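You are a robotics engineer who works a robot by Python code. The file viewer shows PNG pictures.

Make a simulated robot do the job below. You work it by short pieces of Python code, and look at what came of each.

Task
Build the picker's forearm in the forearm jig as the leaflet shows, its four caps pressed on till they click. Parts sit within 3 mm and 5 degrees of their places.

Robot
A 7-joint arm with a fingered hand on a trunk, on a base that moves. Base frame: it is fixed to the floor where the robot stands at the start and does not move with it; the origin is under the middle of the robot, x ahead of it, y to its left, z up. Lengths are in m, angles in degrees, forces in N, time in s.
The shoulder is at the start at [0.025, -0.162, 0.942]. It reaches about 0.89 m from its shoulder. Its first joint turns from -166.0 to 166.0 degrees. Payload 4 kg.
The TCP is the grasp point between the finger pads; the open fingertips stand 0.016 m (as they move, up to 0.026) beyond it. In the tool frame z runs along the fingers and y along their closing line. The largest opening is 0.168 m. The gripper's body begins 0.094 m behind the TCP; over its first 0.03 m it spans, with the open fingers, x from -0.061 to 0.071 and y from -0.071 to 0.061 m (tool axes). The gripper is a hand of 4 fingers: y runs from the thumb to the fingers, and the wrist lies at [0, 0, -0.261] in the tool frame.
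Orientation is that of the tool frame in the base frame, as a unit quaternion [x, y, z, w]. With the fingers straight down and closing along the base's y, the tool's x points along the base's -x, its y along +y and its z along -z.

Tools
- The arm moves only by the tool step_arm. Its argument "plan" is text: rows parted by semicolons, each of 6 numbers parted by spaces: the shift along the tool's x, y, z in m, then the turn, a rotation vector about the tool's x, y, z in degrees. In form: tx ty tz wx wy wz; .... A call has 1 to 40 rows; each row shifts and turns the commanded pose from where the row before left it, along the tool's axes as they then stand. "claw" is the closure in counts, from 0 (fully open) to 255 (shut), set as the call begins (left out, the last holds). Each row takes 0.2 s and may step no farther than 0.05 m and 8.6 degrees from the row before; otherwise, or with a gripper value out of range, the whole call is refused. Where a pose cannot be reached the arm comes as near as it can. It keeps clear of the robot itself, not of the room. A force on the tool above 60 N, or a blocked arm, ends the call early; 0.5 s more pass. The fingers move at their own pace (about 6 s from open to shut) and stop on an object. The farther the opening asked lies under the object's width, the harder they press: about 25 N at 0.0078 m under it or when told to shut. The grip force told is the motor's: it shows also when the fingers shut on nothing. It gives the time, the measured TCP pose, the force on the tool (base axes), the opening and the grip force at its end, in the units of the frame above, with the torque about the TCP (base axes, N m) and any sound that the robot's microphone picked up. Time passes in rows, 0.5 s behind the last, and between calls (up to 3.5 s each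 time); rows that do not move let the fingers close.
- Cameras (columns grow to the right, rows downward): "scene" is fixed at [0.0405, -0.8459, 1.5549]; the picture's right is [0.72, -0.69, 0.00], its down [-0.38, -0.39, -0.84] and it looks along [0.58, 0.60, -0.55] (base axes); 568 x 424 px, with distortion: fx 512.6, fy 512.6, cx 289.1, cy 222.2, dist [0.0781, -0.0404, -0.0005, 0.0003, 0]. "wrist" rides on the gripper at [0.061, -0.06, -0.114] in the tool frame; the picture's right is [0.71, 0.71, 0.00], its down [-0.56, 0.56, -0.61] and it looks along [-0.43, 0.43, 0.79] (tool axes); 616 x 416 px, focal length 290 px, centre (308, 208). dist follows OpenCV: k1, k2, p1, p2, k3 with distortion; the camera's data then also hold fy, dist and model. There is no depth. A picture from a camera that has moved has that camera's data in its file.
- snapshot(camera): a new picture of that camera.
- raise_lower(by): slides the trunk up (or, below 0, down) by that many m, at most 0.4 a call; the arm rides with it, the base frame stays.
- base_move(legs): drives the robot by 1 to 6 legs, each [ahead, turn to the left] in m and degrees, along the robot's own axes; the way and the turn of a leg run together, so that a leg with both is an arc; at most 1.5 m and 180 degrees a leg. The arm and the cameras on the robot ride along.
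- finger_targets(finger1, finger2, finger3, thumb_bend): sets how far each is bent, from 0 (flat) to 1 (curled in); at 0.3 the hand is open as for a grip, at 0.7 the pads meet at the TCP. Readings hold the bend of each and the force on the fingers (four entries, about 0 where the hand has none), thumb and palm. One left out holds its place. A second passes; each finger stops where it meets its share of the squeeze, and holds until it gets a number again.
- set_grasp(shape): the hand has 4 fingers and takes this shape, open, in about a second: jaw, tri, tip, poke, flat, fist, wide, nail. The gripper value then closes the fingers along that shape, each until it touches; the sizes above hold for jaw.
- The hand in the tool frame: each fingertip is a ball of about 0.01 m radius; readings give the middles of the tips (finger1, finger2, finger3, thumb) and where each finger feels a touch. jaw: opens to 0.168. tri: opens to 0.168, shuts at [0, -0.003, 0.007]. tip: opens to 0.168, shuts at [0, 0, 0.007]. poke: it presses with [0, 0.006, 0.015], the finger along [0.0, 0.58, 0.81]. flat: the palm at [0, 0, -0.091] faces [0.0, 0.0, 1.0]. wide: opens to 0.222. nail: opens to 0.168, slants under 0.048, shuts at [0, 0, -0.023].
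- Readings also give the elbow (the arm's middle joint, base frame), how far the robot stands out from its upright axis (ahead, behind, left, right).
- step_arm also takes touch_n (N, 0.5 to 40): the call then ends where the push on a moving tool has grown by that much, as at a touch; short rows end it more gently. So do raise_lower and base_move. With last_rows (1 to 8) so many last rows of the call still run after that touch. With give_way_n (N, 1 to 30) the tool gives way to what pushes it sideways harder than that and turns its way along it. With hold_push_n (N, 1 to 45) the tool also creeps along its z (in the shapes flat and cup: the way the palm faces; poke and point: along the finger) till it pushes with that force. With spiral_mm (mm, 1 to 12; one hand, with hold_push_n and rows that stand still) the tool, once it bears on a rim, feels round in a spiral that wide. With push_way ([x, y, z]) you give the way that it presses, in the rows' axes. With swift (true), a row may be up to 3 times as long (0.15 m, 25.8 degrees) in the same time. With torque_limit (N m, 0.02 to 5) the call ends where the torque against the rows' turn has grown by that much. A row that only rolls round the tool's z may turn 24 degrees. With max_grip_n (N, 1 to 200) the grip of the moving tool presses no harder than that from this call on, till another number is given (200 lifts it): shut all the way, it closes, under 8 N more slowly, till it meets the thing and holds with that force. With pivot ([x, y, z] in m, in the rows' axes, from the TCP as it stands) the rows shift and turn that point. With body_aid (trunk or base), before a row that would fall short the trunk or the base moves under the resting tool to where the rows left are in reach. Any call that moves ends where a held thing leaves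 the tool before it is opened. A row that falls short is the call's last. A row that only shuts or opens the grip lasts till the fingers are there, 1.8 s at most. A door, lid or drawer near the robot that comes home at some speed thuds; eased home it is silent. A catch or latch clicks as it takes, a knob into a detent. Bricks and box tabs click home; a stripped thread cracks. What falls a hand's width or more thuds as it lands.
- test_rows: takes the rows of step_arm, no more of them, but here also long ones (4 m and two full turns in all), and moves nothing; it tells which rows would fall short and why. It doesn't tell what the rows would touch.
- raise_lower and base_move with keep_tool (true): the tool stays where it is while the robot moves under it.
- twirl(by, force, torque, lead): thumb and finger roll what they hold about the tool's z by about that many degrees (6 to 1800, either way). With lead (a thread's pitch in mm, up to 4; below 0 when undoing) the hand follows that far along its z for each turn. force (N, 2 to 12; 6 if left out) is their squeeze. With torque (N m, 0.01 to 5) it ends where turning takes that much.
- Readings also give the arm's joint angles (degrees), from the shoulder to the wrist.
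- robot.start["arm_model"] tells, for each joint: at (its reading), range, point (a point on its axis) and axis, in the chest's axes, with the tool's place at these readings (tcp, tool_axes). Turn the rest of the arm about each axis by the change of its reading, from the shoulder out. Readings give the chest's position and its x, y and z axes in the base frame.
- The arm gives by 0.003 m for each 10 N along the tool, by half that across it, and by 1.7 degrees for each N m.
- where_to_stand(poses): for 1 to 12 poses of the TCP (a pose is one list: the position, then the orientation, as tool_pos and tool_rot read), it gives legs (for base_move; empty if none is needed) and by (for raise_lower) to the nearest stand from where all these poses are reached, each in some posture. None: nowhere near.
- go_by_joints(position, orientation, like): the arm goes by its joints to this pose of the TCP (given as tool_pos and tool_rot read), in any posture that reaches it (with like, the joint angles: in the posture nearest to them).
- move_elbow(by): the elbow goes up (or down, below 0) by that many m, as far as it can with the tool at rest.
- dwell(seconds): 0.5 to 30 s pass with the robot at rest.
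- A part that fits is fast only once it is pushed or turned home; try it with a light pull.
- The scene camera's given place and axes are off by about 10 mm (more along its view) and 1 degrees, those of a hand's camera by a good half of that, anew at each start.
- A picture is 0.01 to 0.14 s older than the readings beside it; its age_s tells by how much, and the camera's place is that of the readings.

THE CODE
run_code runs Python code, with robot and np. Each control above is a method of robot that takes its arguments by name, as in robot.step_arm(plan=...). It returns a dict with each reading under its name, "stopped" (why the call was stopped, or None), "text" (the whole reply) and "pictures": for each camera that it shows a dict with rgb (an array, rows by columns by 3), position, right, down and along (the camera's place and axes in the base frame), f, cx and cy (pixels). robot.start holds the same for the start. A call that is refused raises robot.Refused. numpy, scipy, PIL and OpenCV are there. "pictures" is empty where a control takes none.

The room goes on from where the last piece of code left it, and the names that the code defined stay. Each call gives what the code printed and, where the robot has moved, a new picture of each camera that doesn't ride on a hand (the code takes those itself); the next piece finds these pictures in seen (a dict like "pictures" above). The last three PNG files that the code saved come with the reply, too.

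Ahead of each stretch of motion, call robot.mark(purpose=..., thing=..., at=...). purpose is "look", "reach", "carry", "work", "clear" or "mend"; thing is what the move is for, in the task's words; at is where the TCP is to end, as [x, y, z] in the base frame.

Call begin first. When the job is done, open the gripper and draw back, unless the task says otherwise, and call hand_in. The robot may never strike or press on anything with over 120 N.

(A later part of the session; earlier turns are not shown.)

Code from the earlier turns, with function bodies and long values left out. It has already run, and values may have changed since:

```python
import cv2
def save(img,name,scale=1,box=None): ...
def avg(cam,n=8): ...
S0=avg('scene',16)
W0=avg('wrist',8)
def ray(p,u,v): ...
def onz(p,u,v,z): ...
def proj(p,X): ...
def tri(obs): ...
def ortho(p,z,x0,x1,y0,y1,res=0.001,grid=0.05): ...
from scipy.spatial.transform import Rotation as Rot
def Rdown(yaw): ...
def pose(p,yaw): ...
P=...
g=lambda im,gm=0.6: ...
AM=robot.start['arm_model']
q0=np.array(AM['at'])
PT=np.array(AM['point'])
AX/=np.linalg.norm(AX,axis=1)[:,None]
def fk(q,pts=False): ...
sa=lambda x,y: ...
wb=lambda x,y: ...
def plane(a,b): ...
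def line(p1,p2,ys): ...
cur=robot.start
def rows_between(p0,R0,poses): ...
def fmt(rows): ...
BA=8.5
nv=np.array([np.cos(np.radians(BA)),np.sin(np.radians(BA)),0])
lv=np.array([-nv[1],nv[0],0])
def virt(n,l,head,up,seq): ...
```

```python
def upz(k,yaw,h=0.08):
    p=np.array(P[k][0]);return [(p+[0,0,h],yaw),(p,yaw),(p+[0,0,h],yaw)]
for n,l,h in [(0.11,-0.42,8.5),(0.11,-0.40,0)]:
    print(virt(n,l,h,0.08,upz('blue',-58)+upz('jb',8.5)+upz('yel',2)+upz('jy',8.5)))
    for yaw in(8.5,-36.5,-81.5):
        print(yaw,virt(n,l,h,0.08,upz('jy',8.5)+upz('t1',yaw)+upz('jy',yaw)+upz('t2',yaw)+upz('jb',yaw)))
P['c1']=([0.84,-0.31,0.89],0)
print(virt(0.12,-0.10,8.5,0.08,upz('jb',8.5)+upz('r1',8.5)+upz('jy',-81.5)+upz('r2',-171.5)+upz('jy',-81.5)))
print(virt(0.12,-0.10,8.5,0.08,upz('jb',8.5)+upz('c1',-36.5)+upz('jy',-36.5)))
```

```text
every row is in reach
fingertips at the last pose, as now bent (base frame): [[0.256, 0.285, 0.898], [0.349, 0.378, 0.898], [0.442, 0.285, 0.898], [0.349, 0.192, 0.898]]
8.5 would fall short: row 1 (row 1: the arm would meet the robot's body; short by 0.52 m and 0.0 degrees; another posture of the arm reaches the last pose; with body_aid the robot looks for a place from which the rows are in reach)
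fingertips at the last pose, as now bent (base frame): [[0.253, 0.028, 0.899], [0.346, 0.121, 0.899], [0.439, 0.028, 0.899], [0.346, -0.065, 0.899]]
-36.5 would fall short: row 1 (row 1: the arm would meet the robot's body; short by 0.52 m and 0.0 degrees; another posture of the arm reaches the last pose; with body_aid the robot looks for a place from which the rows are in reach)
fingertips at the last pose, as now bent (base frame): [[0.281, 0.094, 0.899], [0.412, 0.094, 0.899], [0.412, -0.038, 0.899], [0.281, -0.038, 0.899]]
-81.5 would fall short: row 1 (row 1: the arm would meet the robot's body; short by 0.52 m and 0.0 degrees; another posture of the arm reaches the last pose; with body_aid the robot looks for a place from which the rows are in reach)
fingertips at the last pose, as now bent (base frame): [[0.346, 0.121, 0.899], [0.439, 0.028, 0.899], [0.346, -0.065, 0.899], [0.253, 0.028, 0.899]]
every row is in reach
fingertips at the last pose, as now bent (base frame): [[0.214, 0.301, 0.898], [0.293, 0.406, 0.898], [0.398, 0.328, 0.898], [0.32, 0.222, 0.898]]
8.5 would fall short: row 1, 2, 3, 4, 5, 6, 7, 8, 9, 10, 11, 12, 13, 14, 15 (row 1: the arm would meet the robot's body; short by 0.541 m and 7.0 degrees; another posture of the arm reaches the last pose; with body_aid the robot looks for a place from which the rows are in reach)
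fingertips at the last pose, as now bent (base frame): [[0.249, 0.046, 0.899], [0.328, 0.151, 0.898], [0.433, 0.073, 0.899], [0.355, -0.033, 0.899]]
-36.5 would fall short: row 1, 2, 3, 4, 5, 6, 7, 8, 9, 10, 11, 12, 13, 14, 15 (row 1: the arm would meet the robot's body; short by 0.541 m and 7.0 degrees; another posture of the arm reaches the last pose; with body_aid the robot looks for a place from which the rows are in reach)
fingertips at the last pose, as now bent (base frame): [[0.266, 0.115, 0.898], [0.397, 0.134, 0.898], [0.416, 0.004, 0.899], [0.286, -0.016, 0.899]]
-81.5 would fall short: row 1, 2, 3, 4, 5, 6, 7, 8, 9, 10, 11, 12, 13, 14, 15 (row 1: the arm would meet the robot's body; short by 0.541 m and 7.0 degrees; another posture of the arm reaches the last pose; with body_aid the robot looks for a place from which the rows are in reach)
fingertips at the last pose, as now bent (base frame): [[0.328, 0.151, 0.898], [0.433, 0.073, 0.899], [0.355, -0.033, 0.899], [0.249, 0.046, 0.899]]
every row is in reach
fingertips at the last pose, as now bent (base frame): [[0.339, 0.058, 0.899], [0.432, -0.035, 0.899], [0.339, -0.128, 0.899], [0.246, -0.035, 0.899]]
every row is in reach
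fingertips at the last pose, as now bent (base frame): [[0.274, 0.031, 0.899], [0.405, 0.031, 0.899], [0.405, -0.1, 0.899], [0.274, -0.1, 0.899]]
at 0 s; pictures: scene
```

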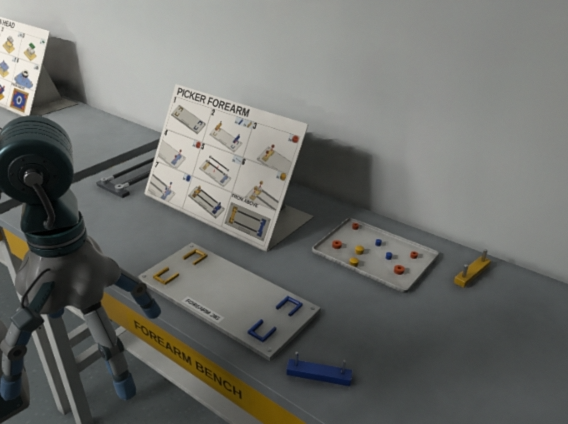

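```python
from scipy.spatial.transform import Slerp
LOG=[]
def upd(r,show=True):
    global cur
    cur=r;LOG.append({k:v for k,v in r.items() if k!='pictures'})
    if show: brief(r)
    return r
def ypr(q):
    R=Rot.from_quat(q)*Rot.from_quat([0,1,0,0]).inv(); return R.as_euler('ZYX',degrees=True)
STD=set(robot.start.keys())
def brief(r):
    print('t',r['t'],'pos',r['tool_pos'],'ypr',np.round(ypr(r['tool_rot']),1),'F',r['ft_force'],'M',r['moment'],'gap',r['finger_gap'],'grip',r['grip_force'],'stop',r['stopped'],{k:v for k,v in r.items() if k not in STD})
def path(wps,v=0.04,w=7.5,blend=0.04,start=None,acc=0.014):
    """wps: list of (pos,Rot); smooth rows from the present pose"""
    p0,R0=start if start else (np.array(cur['tool_pos']),Rot.from_quat(cur['tool_rot']))
    ps=[p0]+[np.array(p,float) for p,_ in wps];Rs=Rot.concatenate([R0]+[R for _,R in wps])
    L=[max(np.linalg.norm(ps[i+1]-ps[i]),np.degrees((Rs[i].inv()*Rs[i+1]).magnitude())*v/w,1e-5) for i in range(len(wps))]
    s=np.r_[0,np.cumsum(L)];sl=Slerp(s,Rs);ps=np.array(ps)
    lin=lambda x:np.array([np.interp(x,s,ps[:,k]) for k in range(3)])
    def at(x):
        for i in range(1,len(s)-1):
            b=min(blend,L[i-1]/2,L[i]/2)
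            if abs(x-s[i])<b:
                u=(x-s[i]+b)/(2*b);return (1-u)**2*lin(s[i]-b)+2*u*(1-u)*ps[i]+u*u*lin(s[i]+b)
        return lin(x)
    n=1
    while True:
        st=np.array([min(v,acc*(i+1),acc*(n-i)) for i in range(n)])
        if st.sum()>=s[-1]:break
        n+=1
    xs=np.minimum(np.cumsum(st)/st.sum()*s[-1],s[-1])
    return rows_between(p0,R0,[(at(x),sl(x)) for x in xs])
def go(wps,v=0.04,w=7.5,blend=0.04,acc=0.014,extra=0,test=True,show=True,start=None,**kw):
    rows=path(wps,v,w,blend,start,acc)+[[0]*6]*extra
    assert len(rows)<=40,len(rows)
    if test:
        t=robot.test_rows(plan=fmt(rows))['text']
        if not t.startswith('every row'): raise RuntimeError(t)
    return upd(robot.step_arm(plan=fmt(rows),**kw),show)
WP={}
def look(name,n=4,scale=2,fn='w.png'):
    p=avg('wrist',n);p['tp']=np.array(cur['tool_pos']);p['tq']=np.array(cur['tool_rot']);p['tips']=np.array(cur['fingertips']);p['base']=cur['robot x, y, heading'];p['q']=cur['joint angles'];WP[name]=p
    if fn: save(p['rgb'],fn,scale)
    return p
robot.mark(purpose='reach',thing='blue bar',at=[0.47,-0.46,1.06])
upd(robot.raise_lower(by=0.08))
go([([0.30,-0.10,1.06],Rdown(-66))])
print(cur['joint angles'],cur['stands out'],cur['trunk travel left (down, up)'])
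```

```text
t 1.3 pos [0.1998, -0.3223, 1.1377] ypr [-0.  -0.1  0.1] F [-0.2, -0.1, 0.4] M [0.0, -0.01, -0.01] gap 0.1678 grip 0.0 stop None {}
t 3.9 pos [0.292, -0.1167, 1.0643] ypr [-61.3  -0.3  -0.1] F [-0.8, -0.3, -0.3] M [-0.01, -0.01, 0.0] gap 0.1678 grip 0.1 stop None {'out of reach, approached as far as the arm can': "row 10 (row 10: the arm would meet the robot's body; short by 0.009 m and 2.0 degrees)", "joints allow a turn about the tool's z of": [0.0, -150.0]}
[59.9, -72.6, -39.2, 136.9, 3.0, 82.3, -19.0] [0.388, 0.255, 0.267, 0.267] [-0.586, 0.004]
at 4 s; pictures: scene
```

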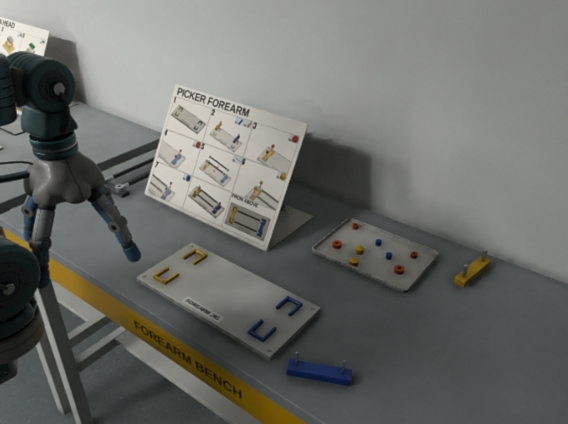

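```python
W0['tp']=np.array(robot.start['tool_pos']);W0['tq']=np.array(robot.start['tool_rot']);W0['tips']=np.array(robot.start['fingertips']);WP['w0']=W0
look('w1')
S1=avg('scene',8);save(g(S1['rgb']),'a.png',4,(0,190,400,424))
print(cur['text'])
```

```text
t: 3.9
tool_pos: [0.292, -0.1167, 1.0643]
tool_rot: [0.51, 0.86, -0.002, 0.002]
ft_force: [-0.8, -0.3, -0.3]
moment: [-0.01, -0.01, 0.0]
finger_gap: 0.1678
grip_force: 0.1
shape: jaw
bend: [0.3, 0.3, 0.3, 0.3]
finger forces: [0.0, 0.0, 0.0, 0.0, 0.1, 0.0]
fingertips: [[0.0932, -0.0001, 0.0066], [0.0006, 0.0927, 0.0068], [-0.0931, 0.0003, 0.0071], [-0.0006, -0.0928, 0.0065]]
joint angles: [59.9, -72.6, -39.2, 136.9, 3.0, 82.3, -19.0]
elbow: [0.0098, -0.1744, 1.3257]
out of reach, approached as far as the arm can: row 10 (row 10: the arm would meet the robot's body; short by 0.009 m and 2.0 degrees)
joints allow a turn about the tool's z of: [0.0, -150.0]
trunk travel left (down, up): [-0.586, 0.004]
robot x, y, heading: [0.0004, 0.0002, 0.3]
stands out: [0.388, 0.255, 0.267, 0.267]
chest position: [-0.0001, 0.001, 1.1018]
chest axes: [[1.0, 0.0, 0.0], [0.0, 1.0, 0.0], [0.0, 0.0, 1.0]]
at 4 s; pictures: w.png, a.png
```

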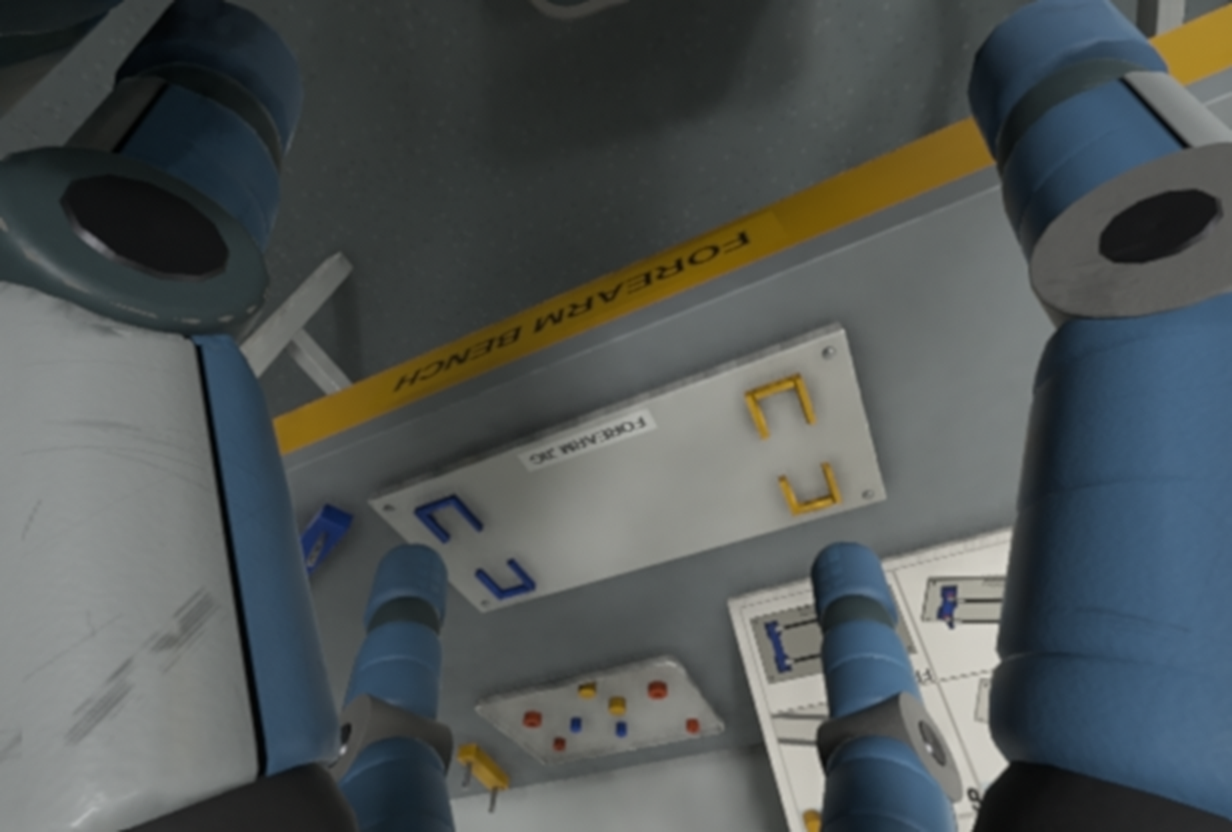

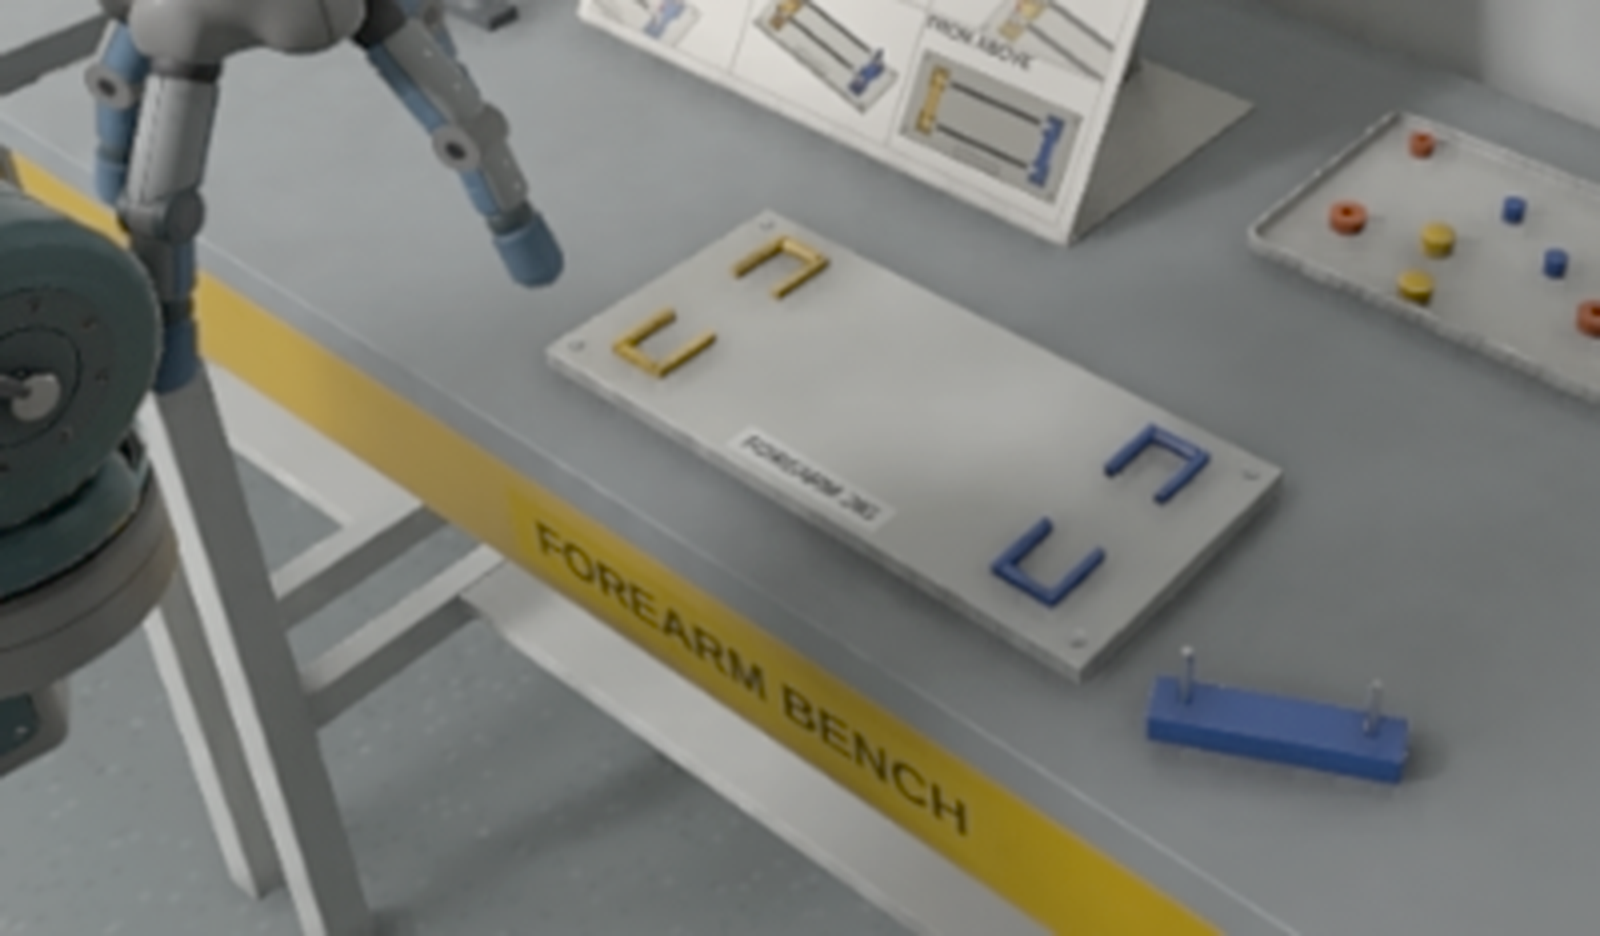

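```python
w1=WP['w1']
h=lambda n,x,y:(WP[n],x/2-.5,y/2-.5)
print(tri([sa(576,346),wb(677,916),h('w1',828,352)]),tri([sa(767,225),wb(548,1013),h('w1',868,494)]),tri([sa(1077,639),wb(107,663),h('w1',389,508)]))
print('foot',onz(*h('w1',350,265),0))
robot.mark(purpose='reach',thing='blue bar',at=[0.475,-0.462,0.96])
upd(robot.set_grasp(shape='tip'));print(cur['bend'],cur['fingertips'])
go([([0.42,-0.33,1.0],Rdown(-58))],claw=110)
look('w2');print(cur['bend'],cur['fingertips'],cur['joint angles'])
```

```text
(array([ 0.4183, -0.0243,  0.8686]), [0.011652469905790011, 0.00656374795296267, 0.007289670384301886]) (array([ 0.5484, -0.0068,  0.8728]), [0.010262855228244279, 0.0067315527694112075, 0.00749897752677306]) (array([ 0.4707, -0.3567,  0.867 ]), [0.011052238413735543, 0.005626105852629117, 0.00650234487264485])
foot [ 0.5347 -0.791   0.    ]
t 4.8 pos [0.2919, -0.1169, 1.0644] ypr [-61.2  -0.4  -0.2] F [-0.8, -0.4, 0.2] M [0.03, -0.02, 0.02] gap 0.1678 grip 0.1 stop None {}
[0.06, 0.3, 0.06, 0.3] [[0.1222, 0.0002, -0.0106], [0.0006, 0.0927, 0.0068], [-0.1212, -0.0002, -0.0113], [-0.0006, -0.0928, 0.0065]]
t 7.0 pos [0.4181, -0.3301, 0.9979] ypr [-57.7   0.4   0. ] F [0.3, -0.6, -0.2] M [-0.02, -0.02, -0.02] gap 0.095 grip 0.1 stop None {"joints allow a turn about the tool's z of": [250.0, -110.0]}
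[0.05, 0.47, 0.05, 0.47] [[0.1242, 0.0001, -0.0119], [0.0004, 0.0571, 0.0068], [-0.1243, 0.0009, -0.0123], [0.0002, -0.0564, 0.0069]] [70.7, -40.7, 9.6, 106.9, -0.7, 63.8, -61.6]
at 7 s; pictures: scene, w.png
```

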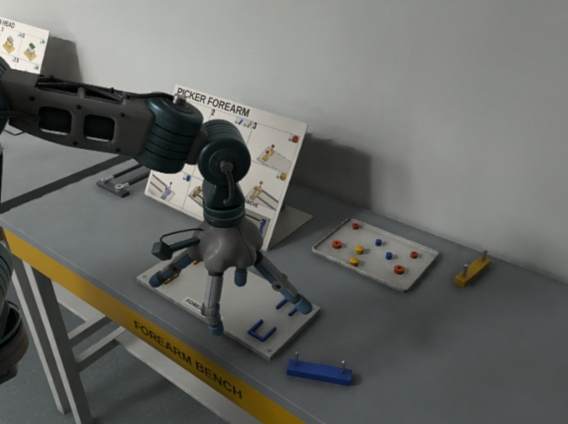

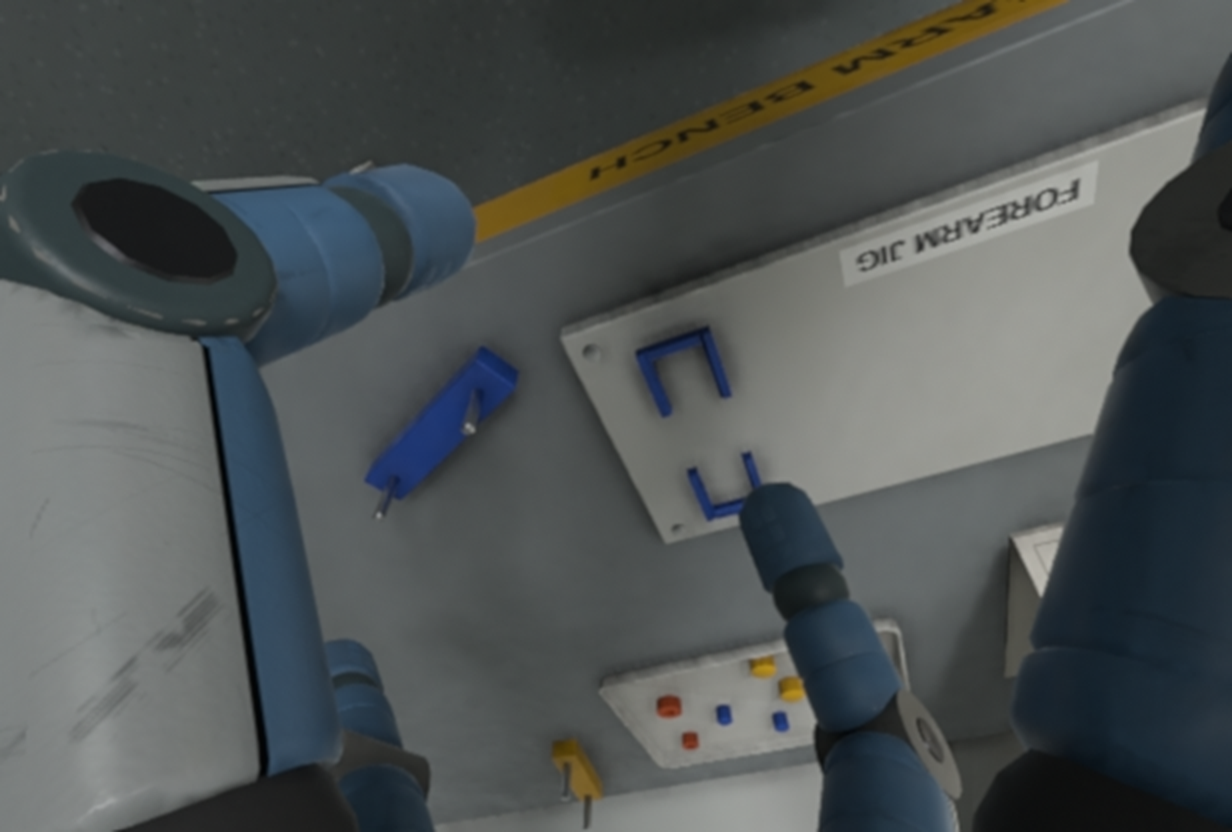

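```python
for k,p in WP.items():
    R=Rot.from_quat(p['tq']);print(k,R.inv().apply(p['position']-p['tp']),R.inv().apply(p['right']),R.inv().apply(p['along']))
WP['S']=S1
def montage(items,fn='m.png',rad=12,z=10,cols=6,gm=0.8):
    tiles=[]
    for name,view,u,v in items:
        im=WP[view]['rgb'];n=2*rad*z
        M=np.array([[1/z,0,u-(n/2)/z],[0,1/z,v-(n/2)/z]])
        t=cv2.warpAffine(im,M,(n,n),flags=cv2.INTER_CUBIC|cv2.WARP_INVERSE_MAP).astype(float)
        lo,hi=np.percentile(t,[0.5,99.8]);t=(255*np.clip((t-lo)/(hi-lo+1e-6),0,1)**gm).astype(np.uint8).copy()
        c=n//2
        for a,b in [((c-14,c),(c-4,c)),((c+4,c),(c+14,c)),((c,c-14),(c,c-4)),((c,c+4),(c,c+14))]: cv2.line(t,a,b,(0,255,0),1)
        cv2.putText(t,f'{view}:{name}',(3,14),0,.5,(255,0,255),1);cv2.rectangle(t,(0,0),(n-1,n-1),(0,0,0))
        tiles.append(t)
    while len(tiles)%cols: tiles.append(np.zeros_like(tiles[0]))
    save(np.vstack([np.hstack(tiles[i:i+cols]) for i in range(0,len(tiles),cols)]),fn)
OBS={}
def put(view,f,**pts):
    for k,(x,y) in pts.items(): OBS[(k,view)]=np.array(f(x,y),float)
f2=lambda x,y:(x/2-.5,y/2-.5)
put('S',lambda x,y:sa(x,y)[1:],sYn=(576,346),sYf=(767,225),sBn=(1077,639),sBf=(1251,473),cYn=(547,352),cYf=(770,209),cBn=(1081,669),cBf=(1283,472),bp1=(1188,652),bp2=(1377,686))
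put('S',lambda x,y:(300+x/7-.5,200+y/7-.5),L1=(258,311),L2=(694,487),s1=(388,183),s2=(798,384),b1=(549,297),b2=(622,391),y1=(416,349),yp1=(1161,460),yp2=(1298,352))
put('w0',lambda x,y:wb(x,y)[1:],sYn=(678,916),sYf=(548,1013),sBn=(107,663),cYn=(706,913),cYf=(555,1025))
put('w1',f2,sYn=(828,352),sYf=(868,494),sBn=(389,508),sBf=(485,603),cYn=(843,329),cYf=(886,499),cBn=(368,502),cBf=(482,612),L1=(657,689),L2=(532,719),s1=(692,726),s2=(559,744),b1=(621,729),b2=(576,724),y1=(617,706),yp1=(463,783),yp2=(491,809))
put('w2',f2,sBn=(591,352),sBf=(677,528),cBn=(560,337),cBf=(667,543),L2=(668,706),s2=(690,740),b1=(781,721),b2=(724,714),yp1=(565,797),yp2=(587,826),bp1=(469,430),bp2=(378,517))
keys=list(OBS)
montage([(k,v,*OBS[(k,v)]) for k,v in keys[:24]],'a.png',rad=10,z=10)
montage([(k,v,*OBS[(k,v)]) for k,v in keys[24:]],'b.png',rad=10,z=10)
```

```text
w0 [ 0.0614 -0.0604 -0.114 ] [0.7078 0.7064 0.0015] [-0.4347  0.4338  0.7892]
w1 [ 0.0623 -0.0609 -0.1127] [0.7081 0.7061 0.0016] [-0.4344  0.4339  0.7893]
w2 [ 0.0606 -0.0602 -0.1135] [ 0.707   0.7073 -0.002 ] [-0.4339  0.436   0.7884]
at 7 s; pictures: a.png, b.png
```

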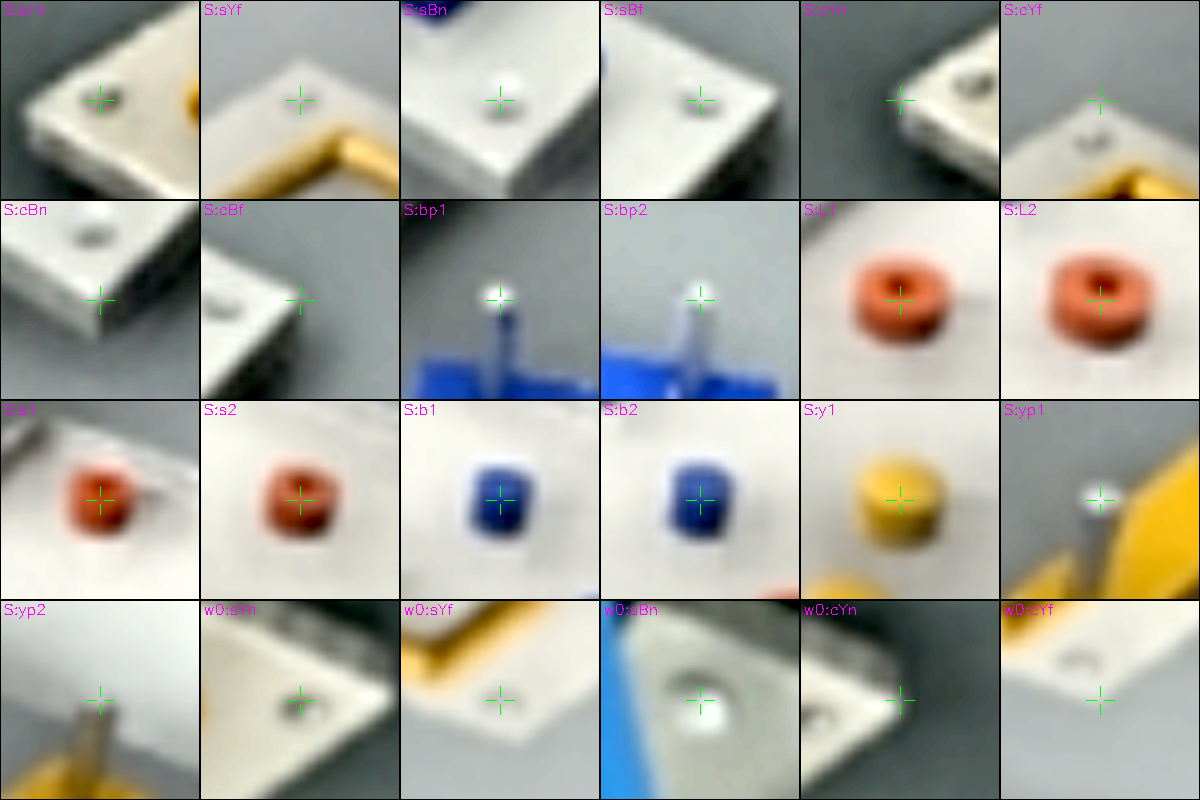

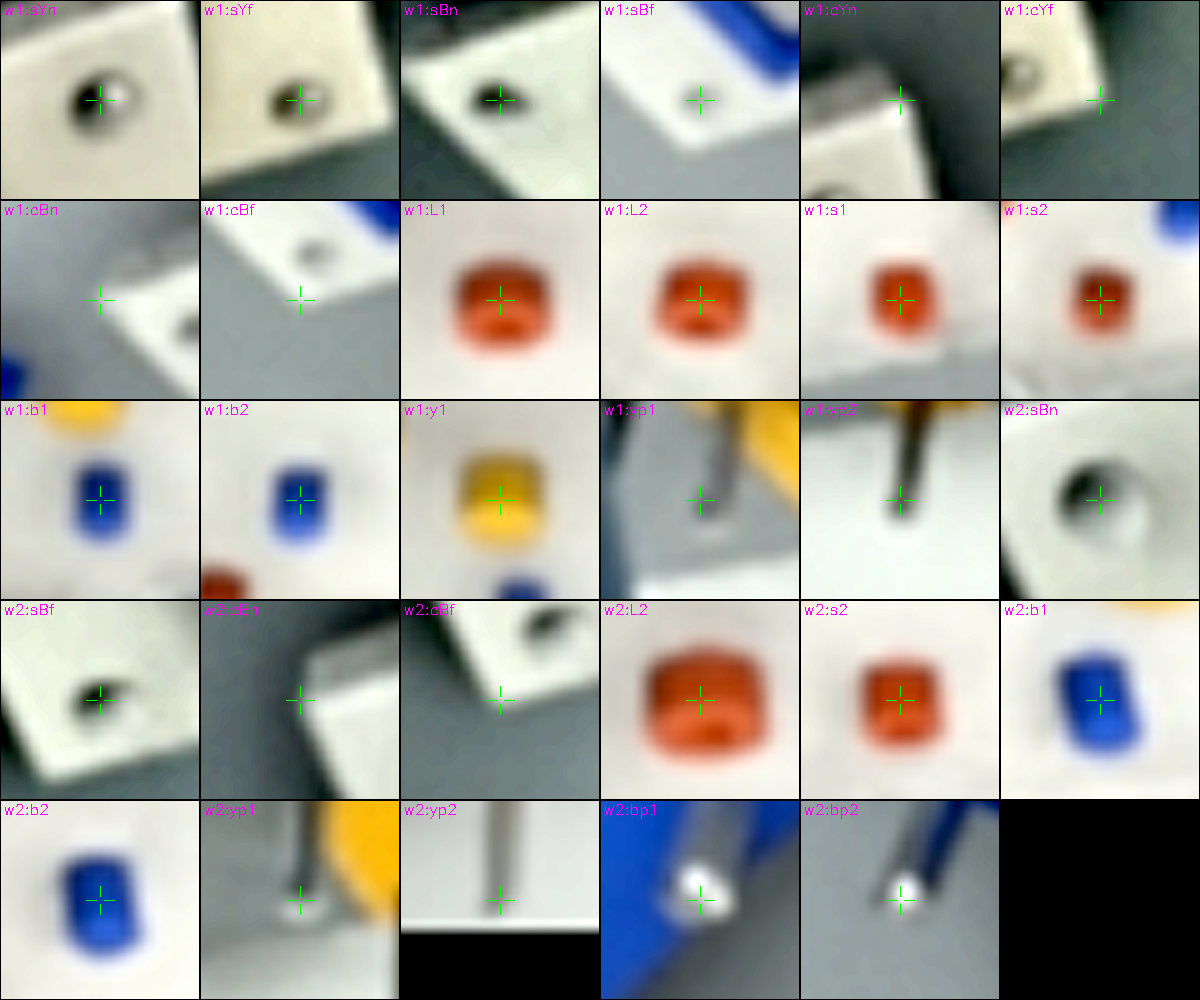

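```python
from scipy.optimize import least_squares
def adj(k,v,du,dv): OBS[(k,v)]=OBS[(k,v)]+[du,dv]
adj('yp1','w1',1,2.2);adj('yp2','w1',0,1.8);adj('sYf','w0',.4,.3);adj('sYn','w0',.3,.7);adj('sBn','w0',0,.3);adj('cYf','w0',0,.4);adj('cYn','w1',.5,-.3);adj('cYf','w1',.7,0);adj('cBn','w1',0,-.5);adj('cBf','w1',.3,.7)
adj('sBn','w2',.5,.3);adj('cBf','w2',-.2,1);adj('L2','w2',.5,.4);adj('yp1','w2',.1,.6);adj('L1','w1',.2,.5);adj('b2','w2',.1,.5);adj('b1','w2',0,.3);adj('b2','w1',0,.5);adj('b1','w1',.1,.3);adj('yp2','S',-.4,0);adj('s2','w2',0,.3)
del OBS[('yp2','w2')]
def camR(p): 
    M=np.stack([p['right'],p['down'],p['along']],1);U,_,Vt=np.linalg.svd(M);return U@Vt
def apply(p,d):
    R=camR(p);R2=R@Rot.from_rotvec(d[3:]).as_matrix();q=dict(p);q['position']=p['position']+R@d[:3];q['right'],q['down'],q['along']=R2.T;return q
def pj(p,X):
    if 'dist' in p: return proj(p,X)
    d=np.array(X,float)-p['position'];z=d@p['along']
    return np.stack([p['cx']+p['f']*(d@p['right'])/z,p['cy']+p['f']*(d@p['down'])/z],-1)
CAL={'w':np.zeros(6),'S':np.zeros(6)};FR={};PTS={}
def cam(v,fr=True):
    p=WP[v]
    if 'dist' in p: return apply(p,CAL['S'])
    return apply(p,CAL['w']+(FR.get(v,0) if fr else 0))
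def BA(extra=None,sp=0.0005,sr=0.1,verbose=True,pix=0.4):
    from collections import Counter
    c=Counter(k for k,v in OBS);names=[k for k in c if c[k]>1];views=sorted({v for k,v in OBS if k in names and 'dist' not in WP[v]})
    allv=sorted({v for k,v in OBS if k in names})
    X0=[tri([(cam(v),*OBS[(k2,v)]) for k2,v in OBS if k2==k])[0] for k in names]
    x0=np.r_[CAL['w'],CAL['S'],np.concatenate([FR.get(v,np.zeros(6)) for v in views]),np.ravel(X0)]
    nv_=len(views);idx={v:[names.index(k) for k,v2 in OBS if v2==v and k in names] for v in allv};uv={v:np.array([OBS[(names[i],v)] for i in idx[v]]) for v in allv}
    def res(x,rep=False):
        X=x[12+6*nv_:].reshape(-1,3);F=x[12:12+6*nv_].reshape(-1,6);r=[]
        for v in allv:
            p=apply(WP[v],x[6:12]) if 'dist' in WP[v] else apply(WP[v],x[:6]+F[views.index(v)])
            e=(pj(p,X[idx[v]]).reshape(-1,2)-uv[v]);r.append(e.ravel()/pix)
            if rep:
                bad={names[i]:np.round(ee,1).tolist() for i,ee in zip(idx[v],e) if np.abs(ee).max()>1}
                print(v,'rms %.2f'%np.sqrt((e**2).mean()),bad,'' if 'dist' in WP[v] else np.round(np.r_[F[views.index(v)][:3]*1e3,np.degrees(F[views.index(v)][3:])],2))
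        r+= [x[:3]/.005,x[3:6]/.01,x[6:9]/.012,x[9:12]/.018,(F[:,:3]/sp).ravel(),(F[:,3:]/np.radians(sr)).ravel()]
        if extra: r.append(np.ravel(extra(dict(zip(names,X)),x)))
        return np.concatenate(r)
    s=least_squares(res,x0,x_scale=.001,loss='soft_l1',f_scale=2.)
    x=s.x;CAL['w']=x[:6];CAL['S']=x[6:12]
    for i,v in enumerate(views):FR[v]=x[12+6*i:18+6*i]
    sd=np.sqrt(np.diag(np.linalg.inv(s.jac.T@s.jac)))
    PTS.update(dict(zip(names,x[12+6*nv_:].reshape(-1,3))));global PSD;PSD=dict(zip(names,sd[12+6*nv_:].reshape(-1,3)))
    if verbose:
        res(x,True)
    print('wrist',x[:3]*1e3,np.degrees(x[3:6]),'sd',sd[:3]*1e3,np.degrees(sd[3:6]));print('scene',x[6:9]*1e3,np.degrees(x[9:12]))
def level(X,x):
    r=[]
    for grp in (['sYn','sYf','sBn','sBf'],['cYn','cYf','cBn','cBf'],['L1','L2'],['s1','s2'],['b1','b2'],['bp1','bp2'],['yp1','yp2']):
        z=np.array([X[k][2] for k in grp if k in X]);r+=list((z-z.mean())/.0002)
    return r
BA(level)
for k in PTS: print(k,PTS[k],PSD[k]*1e3)
```

```text
S rms 0.19 {} 
w0 rms 0.23 {} [ 0.04  0.12 -0.13 -0.04  0.01  0.03]
w1 rms 0.18 {} [-0.1   0.04 -0.09 -0.05  0.01 -0.08]
w2 rms 0.14 {} [ 0.05 -0.14  0.27  0.1  -0.02  0.05]
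wrist [-1.4997  2.6451  4.2088] [ 0.0233 -0.045   0.1558] sd [1.8968 3.3931 4.2004] [0.1694 0.2012 0.2185]
scene [ -4.079  -14.4282   4.0692] [ 0.0065  0.9308 -0.2729]
sYn [ 0.4292 -0.0235  0.8687] [2.0857 1.9285 5.4243]
sYf [ 0.5644 -0.003   0.8687] [2.6068 2.1162 5.4282]
sBn [ 0.4795 -0.3565  0.8687] [1.4766 1.3249 5.4211]
sBf [ 0.6137 -0.337   0.8687] [1.9531 1.6677 5.4282]
cYn [ 0.4165 -0.0132  0.867 ] [2.0979 1.9665 5.4383]
cYf [0.576  0.0117 0.8671] [2.7425 2.1781 5.4423]
cBn [ 0.4691 -0.3696  0.867 ] [1.4804 1.3998 5.4364]
cBf [ 0.629  -0.3463  0.8671] [2.0517 1.723  5.4419]
bp1 [ 0.4881 -0.4166  0.901 ] [1.5528 1.5027 5.3775]
bp2 [ 0.5318 -0.4844  0.9011] [1.6866 1.717  5.3766]
L1 [ 0.8144 -0.2264  0.8659] [3.4292 2.3088 5.7077]
L2 [ 0.8416 -0.3814  0.8659] [3.3885 2.422  5.7078]
s1 [ 0.9057 -0.2076  0.8663] [4.1506 2.5916 5.7969]
s2 [ 0.9101 -0.3734  0.8663] [3.9358 2.6541 5.7955]
b1 [ 0.8905 -0.2887  0.8671] [3.8559 2.5086 5.7455]
b2 [ 0.8657 -0.3365  0.8671] [3.6071 2.4527 5.7441]
y1 [ 0.834  -0.2775  0.8676] [3.5157 2.3761 5.7606]
yp1 [ 0.9126 -0.4925  0.9022] [3.8542 2.9278 5.7759]
yp2 [ 0.9925 -0.4932  0.9023] [4.4667 3.228  5.784 ]
at 7 s; pictures: none, as the robot has not moved
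```

```python
cl=lambda gap:int(round(255*(1-gap/0.168)))
robot.mark(purpose='reach',thing='blue bar',at=[0.510,-0.4505,0.878])
go([([0.510,-0.4505,0.935],Rdown(-57.2))],claw=cl(0.048),extra=2)
look('w3');print(cur['bend'],cur['fingertips'],cur['joint angles'])
```

```text
t 8.8 pos [0.5085, -0.451, 0.9362] ypr [-57.2  -0.2   0.3] F [0.5, 0.5, -0.2] M [-0.01, 0.04, 0.02] gap 0.0481 grip 0.1 stop None {'mean force': [-0.33, -0.01, -0.09], "joints allow a turn about the tool's z of": [250.0, -100.0]}
[0.04, 0.59, 0.04, 0.58] [[0.1239, 0.0001, -0.013], [-0.0001, 0.0331, 0.0067], [-0.1238, 0.0005, -0.0135], [0.0, -0.0328, 0.0057]] [63.2, -24.0, 41.8, 70.8, -0.7, 67.2, -71.3]
at 9 s; pictures: scene, w.png
```

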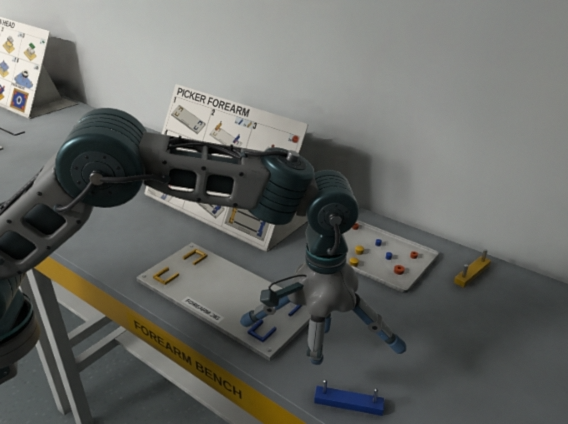

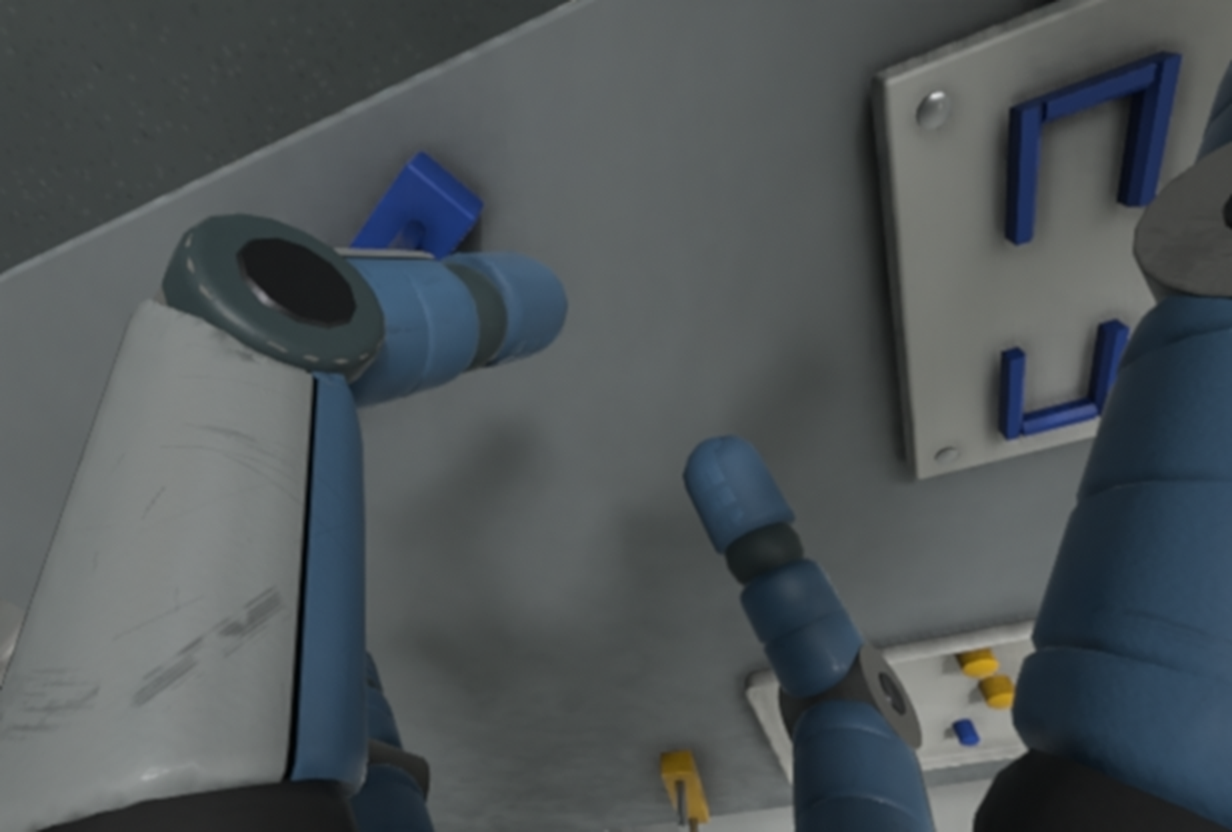

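```python
print(cur['text'])
WP['S2']=avg('scene',8)
put('w3',f2,sBn=(934,109),sBf=(947,455),cBn=(886,79),cBf=(918,479),b1=(966,733),y1=(997,692))
save(g(WP['S2']['rgb']),'a.png',8,(270,330,420,424))
save(g(WP['w3']['rgb']),'b.png',8,(150,60,300,190))
BA(level)
for k in PTS: print(k,PTS[k],PSD[k]*1e3)
montage([(k,v,*OBS[(k,v)]) for k,v in OBS if v=='w3'],'c.png',rad=10)
```

```text
t: 8.8
tool_pos: [0.5085, -0.451, 0.9362]
tool_rot: [0.479, 0.878, 0.001, 0.003]
ft_force: [0.5, 0.5, -0.2]
mean force: [-0.33, -0.01, -0.09]
moment: [-0.01, 0.04, 0.02]
finger_gap: 0.0481
grip_force: 0.1
shape: tip
bend: [0.04, 0.59, 0.04, 0.58]
finger forces: [0.0, 0.1, 0.1, 0.1, 0.0, 0.0]
fingertips: [[0.1239, 0.0001, -0.013], [-0.0001, 0.0331, 0.0067], [-0.1238, 0.0005, -0.0135], [0.0, -0.0328, 0.0057]]
joint angles: [63.2, -24.0, 41.8, 70.8, -0.7, 67.2, -71.3]
elbow: [0.2888, -0.2741, 1.2715]
joints allow a turn about the tool's z of: [250.0, -100.0]
trunk travel left (down, up): [-0.586, 0.004]
robot x, y, heading: [0.0004, 0.0002, 0.3]
stands out: [0.59, 0.255, 0.267, 0.571]
chest position: [-0.0002, 0.001, 1.1018]
chest axes: [[1.0, 0.0, 0.0001], [0.0, 1.0, 0.0], [-0.0001, 0.0, 1.0]]
S rms 0.17 {} 
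w0 rms 0.24 {} [ 0.03  0.13 -0.14 -0.04  0.01  0.03]
w1 rms 0.19 {} [-0.21  0.12 -0.08 -0.03 -0.02 -0.08]
w2 rms 0.23 {} [ 0.35 -0.33  0.19  0.11  0.01  0.09]
w3 rms 0.17 {} [-0.18  0.1   0.07 -0.03  0.01 -0.03]
wrist [-2.2806  2.6584  4.8306] [-0.0011  0.031   0.1389] sd [1.6737 3.3841 4.24  ] [0.1394 0.1509 0.1707]
scene [ -6.1575 -15.6906   5.5332] [-0.0675  1.0063 -0.2781]
sYn [ 0.4286 -0.0245  0.8696] [1.8148 1.5565 5.347 ]
sYf [ 0.5633 -0.004   0.8696] [2.1844 1.6685 5.3492]
sBn [ 0.4787 -0.3563  0.8696] [1.3974 1.2818 5.3416]
sBf [ 0.6128 -0.3366  0.8696] [1.6399 1.4467 5.3494]
cYn [ 0.4159 -0.0142  0.8678] [1.8162 1.5798 5.3531]
cYf [0.5749 0.0107 0.8678] [2.2867 1.7047 5.3555]
cBn [ 0.4687 -0.3691  0.8678] [1.3773 1.3004 5.3485]
cBf [ 0.6272 -0.3458  0.8679] [1.672  1.4641 5.3555]
bp1 [ 0.4875 -0.416   0.9016] [1.4969 1.3878 5.3548]
bp2 [ 0.531  -0.4835  0.9016] [1.5777 1.4577 5.3542]
L1 [ 0.8133 -0.2265  0.8662] [2.7052 1.8913 5.556 ]
L2 [ 0.8406 -0.3811  0.8662] [2.6544 1.8952 5.5548]
s1 [ 0.9047 -0.2077  0.8666] [3.2015 2.0497 5.6198]
s2 [ 0.9091 -0.373   0.8665] [3.0348 2.0309 5.6172]
b1 [ 0.8896 -0.2886  0.8674] [2.9092 1.9295 5.5613]
b2 [ 0.8647 -0.3362  0.8674] [2.7408 1.9201 5.5625]
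y1 [ 0.8336 -0.2778  0.8672] [2.6757 1.8634 5.5378]
yp1 [ 0.9117 -0.4918  0.9023] [2.9579 2.1748 5.5923]
yp2 [ 0.9916 -0.4927  0.9023] [3.3954 2.3841 5.5981]
at 9 s; pictures: a.png, b.png, c.png
```

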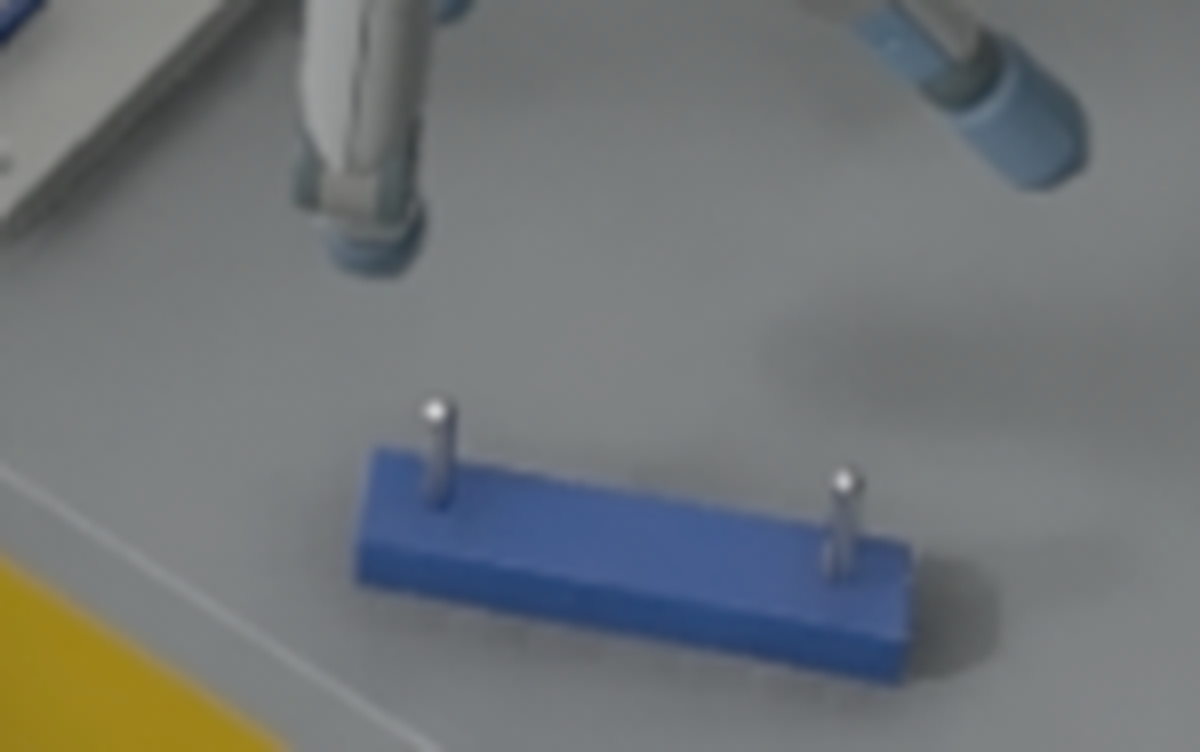

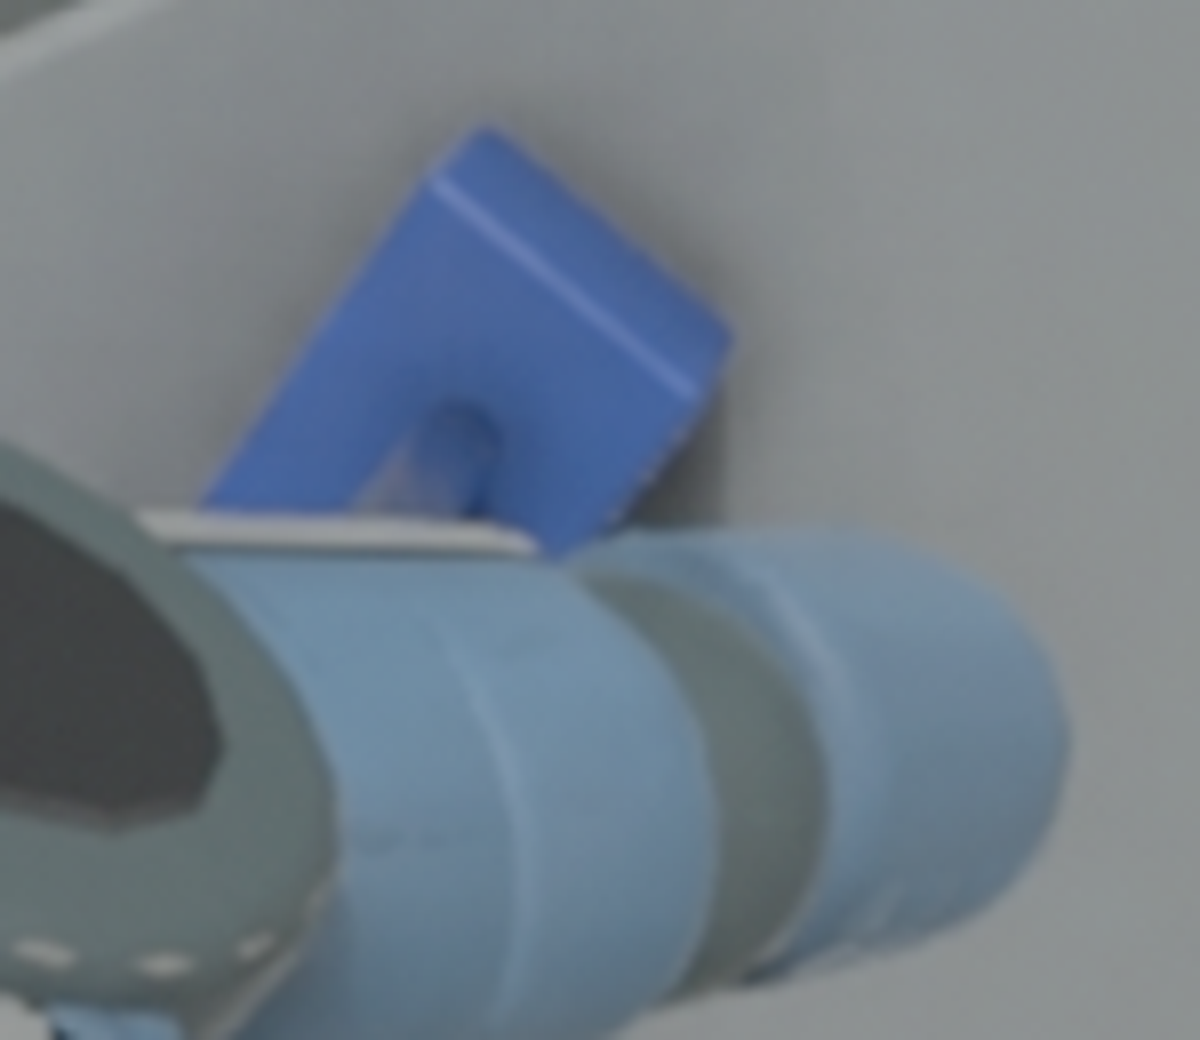

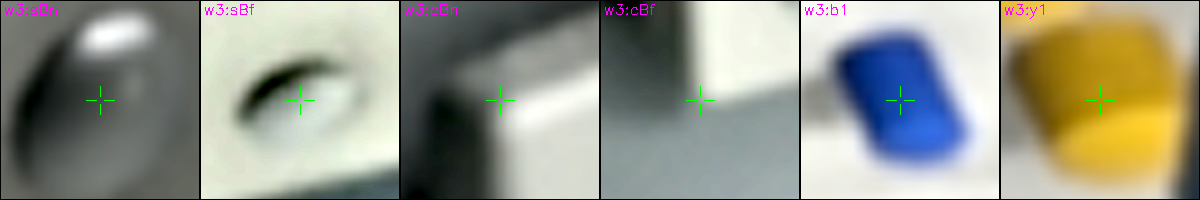

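```python
a=lambda x,y:(cam('S2'),270+x/8-.5,330+y/8-.5)
b=lambda x,y:(cam('w3'),150+x/8-.5,60+y/8-.5)
p1=onz(*a(436,411),0.9016);p2=onz(*a(845,482),0.9016);c=(p1+p2)/2;yaw=np.degrees(np.arctan2(*(p2-p1)[1::-1]))
print(p1,p2,c,yaw,np.linalg.norm(p2-p1))
print(tri([a(357,585),b(483,120)]),tri([a(357,540),b(430,180)]),tri([a(375,447),b(700,397)]))
robot.mark(purpose='reach',thing='blue bar',at=[c[0],c[1],0.878])
go([([c[0],c[1],0.928],Rdown(yaw))],extra=2)
look('w4');print(cur['bend'],cur['fingertips'],cur['joint angles'])
```

```text
[ 0.4771 -0.4878  0.9016] [ 0.5224 -0.5546  0.9016] [ 0.4998 -0.5212  0.9016] -55.888476307220635 0.08068198508511212
(array([ 0.4539, -0.4933,  0.877 ]), [0.0033219850916642968, 0.0033219850916644867]) (array([ 0.4538, -0.4931,  0.8907]), [0.0036804130424786035, 0.003680413042478608]) (array([ 0.4705, -0.4813,  0.8929]), [0.0028600042611552166, 0.002860004261155374])
t 10.2 pos [0.5007, -0.5194, 0.9278] ypr [-56.2  -0.   -0.3] F [0.8, -0.1, 0.2] M [0.02, 0.02, 0.02] gap 0.0482 grip 0.1 stop None {'mean force': [0.39, -0.33, 0.1], "joints allow a turn about the tool's z of": [260.0, -90.0]}
[0.04, 0.59, 0.04, 0.58] [[0.1239, 0.0001, -0.013], [-0.0001, 0.0331, 0.0067], [-0.1238, 0.0005, -0.0135], [0.0, -0.0328, 0.0057]] [60.8, -14.7, 54.2, 50.4, 0.4, 75.5, -80.2]
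at 10 s; pictures: scene, w.png
```

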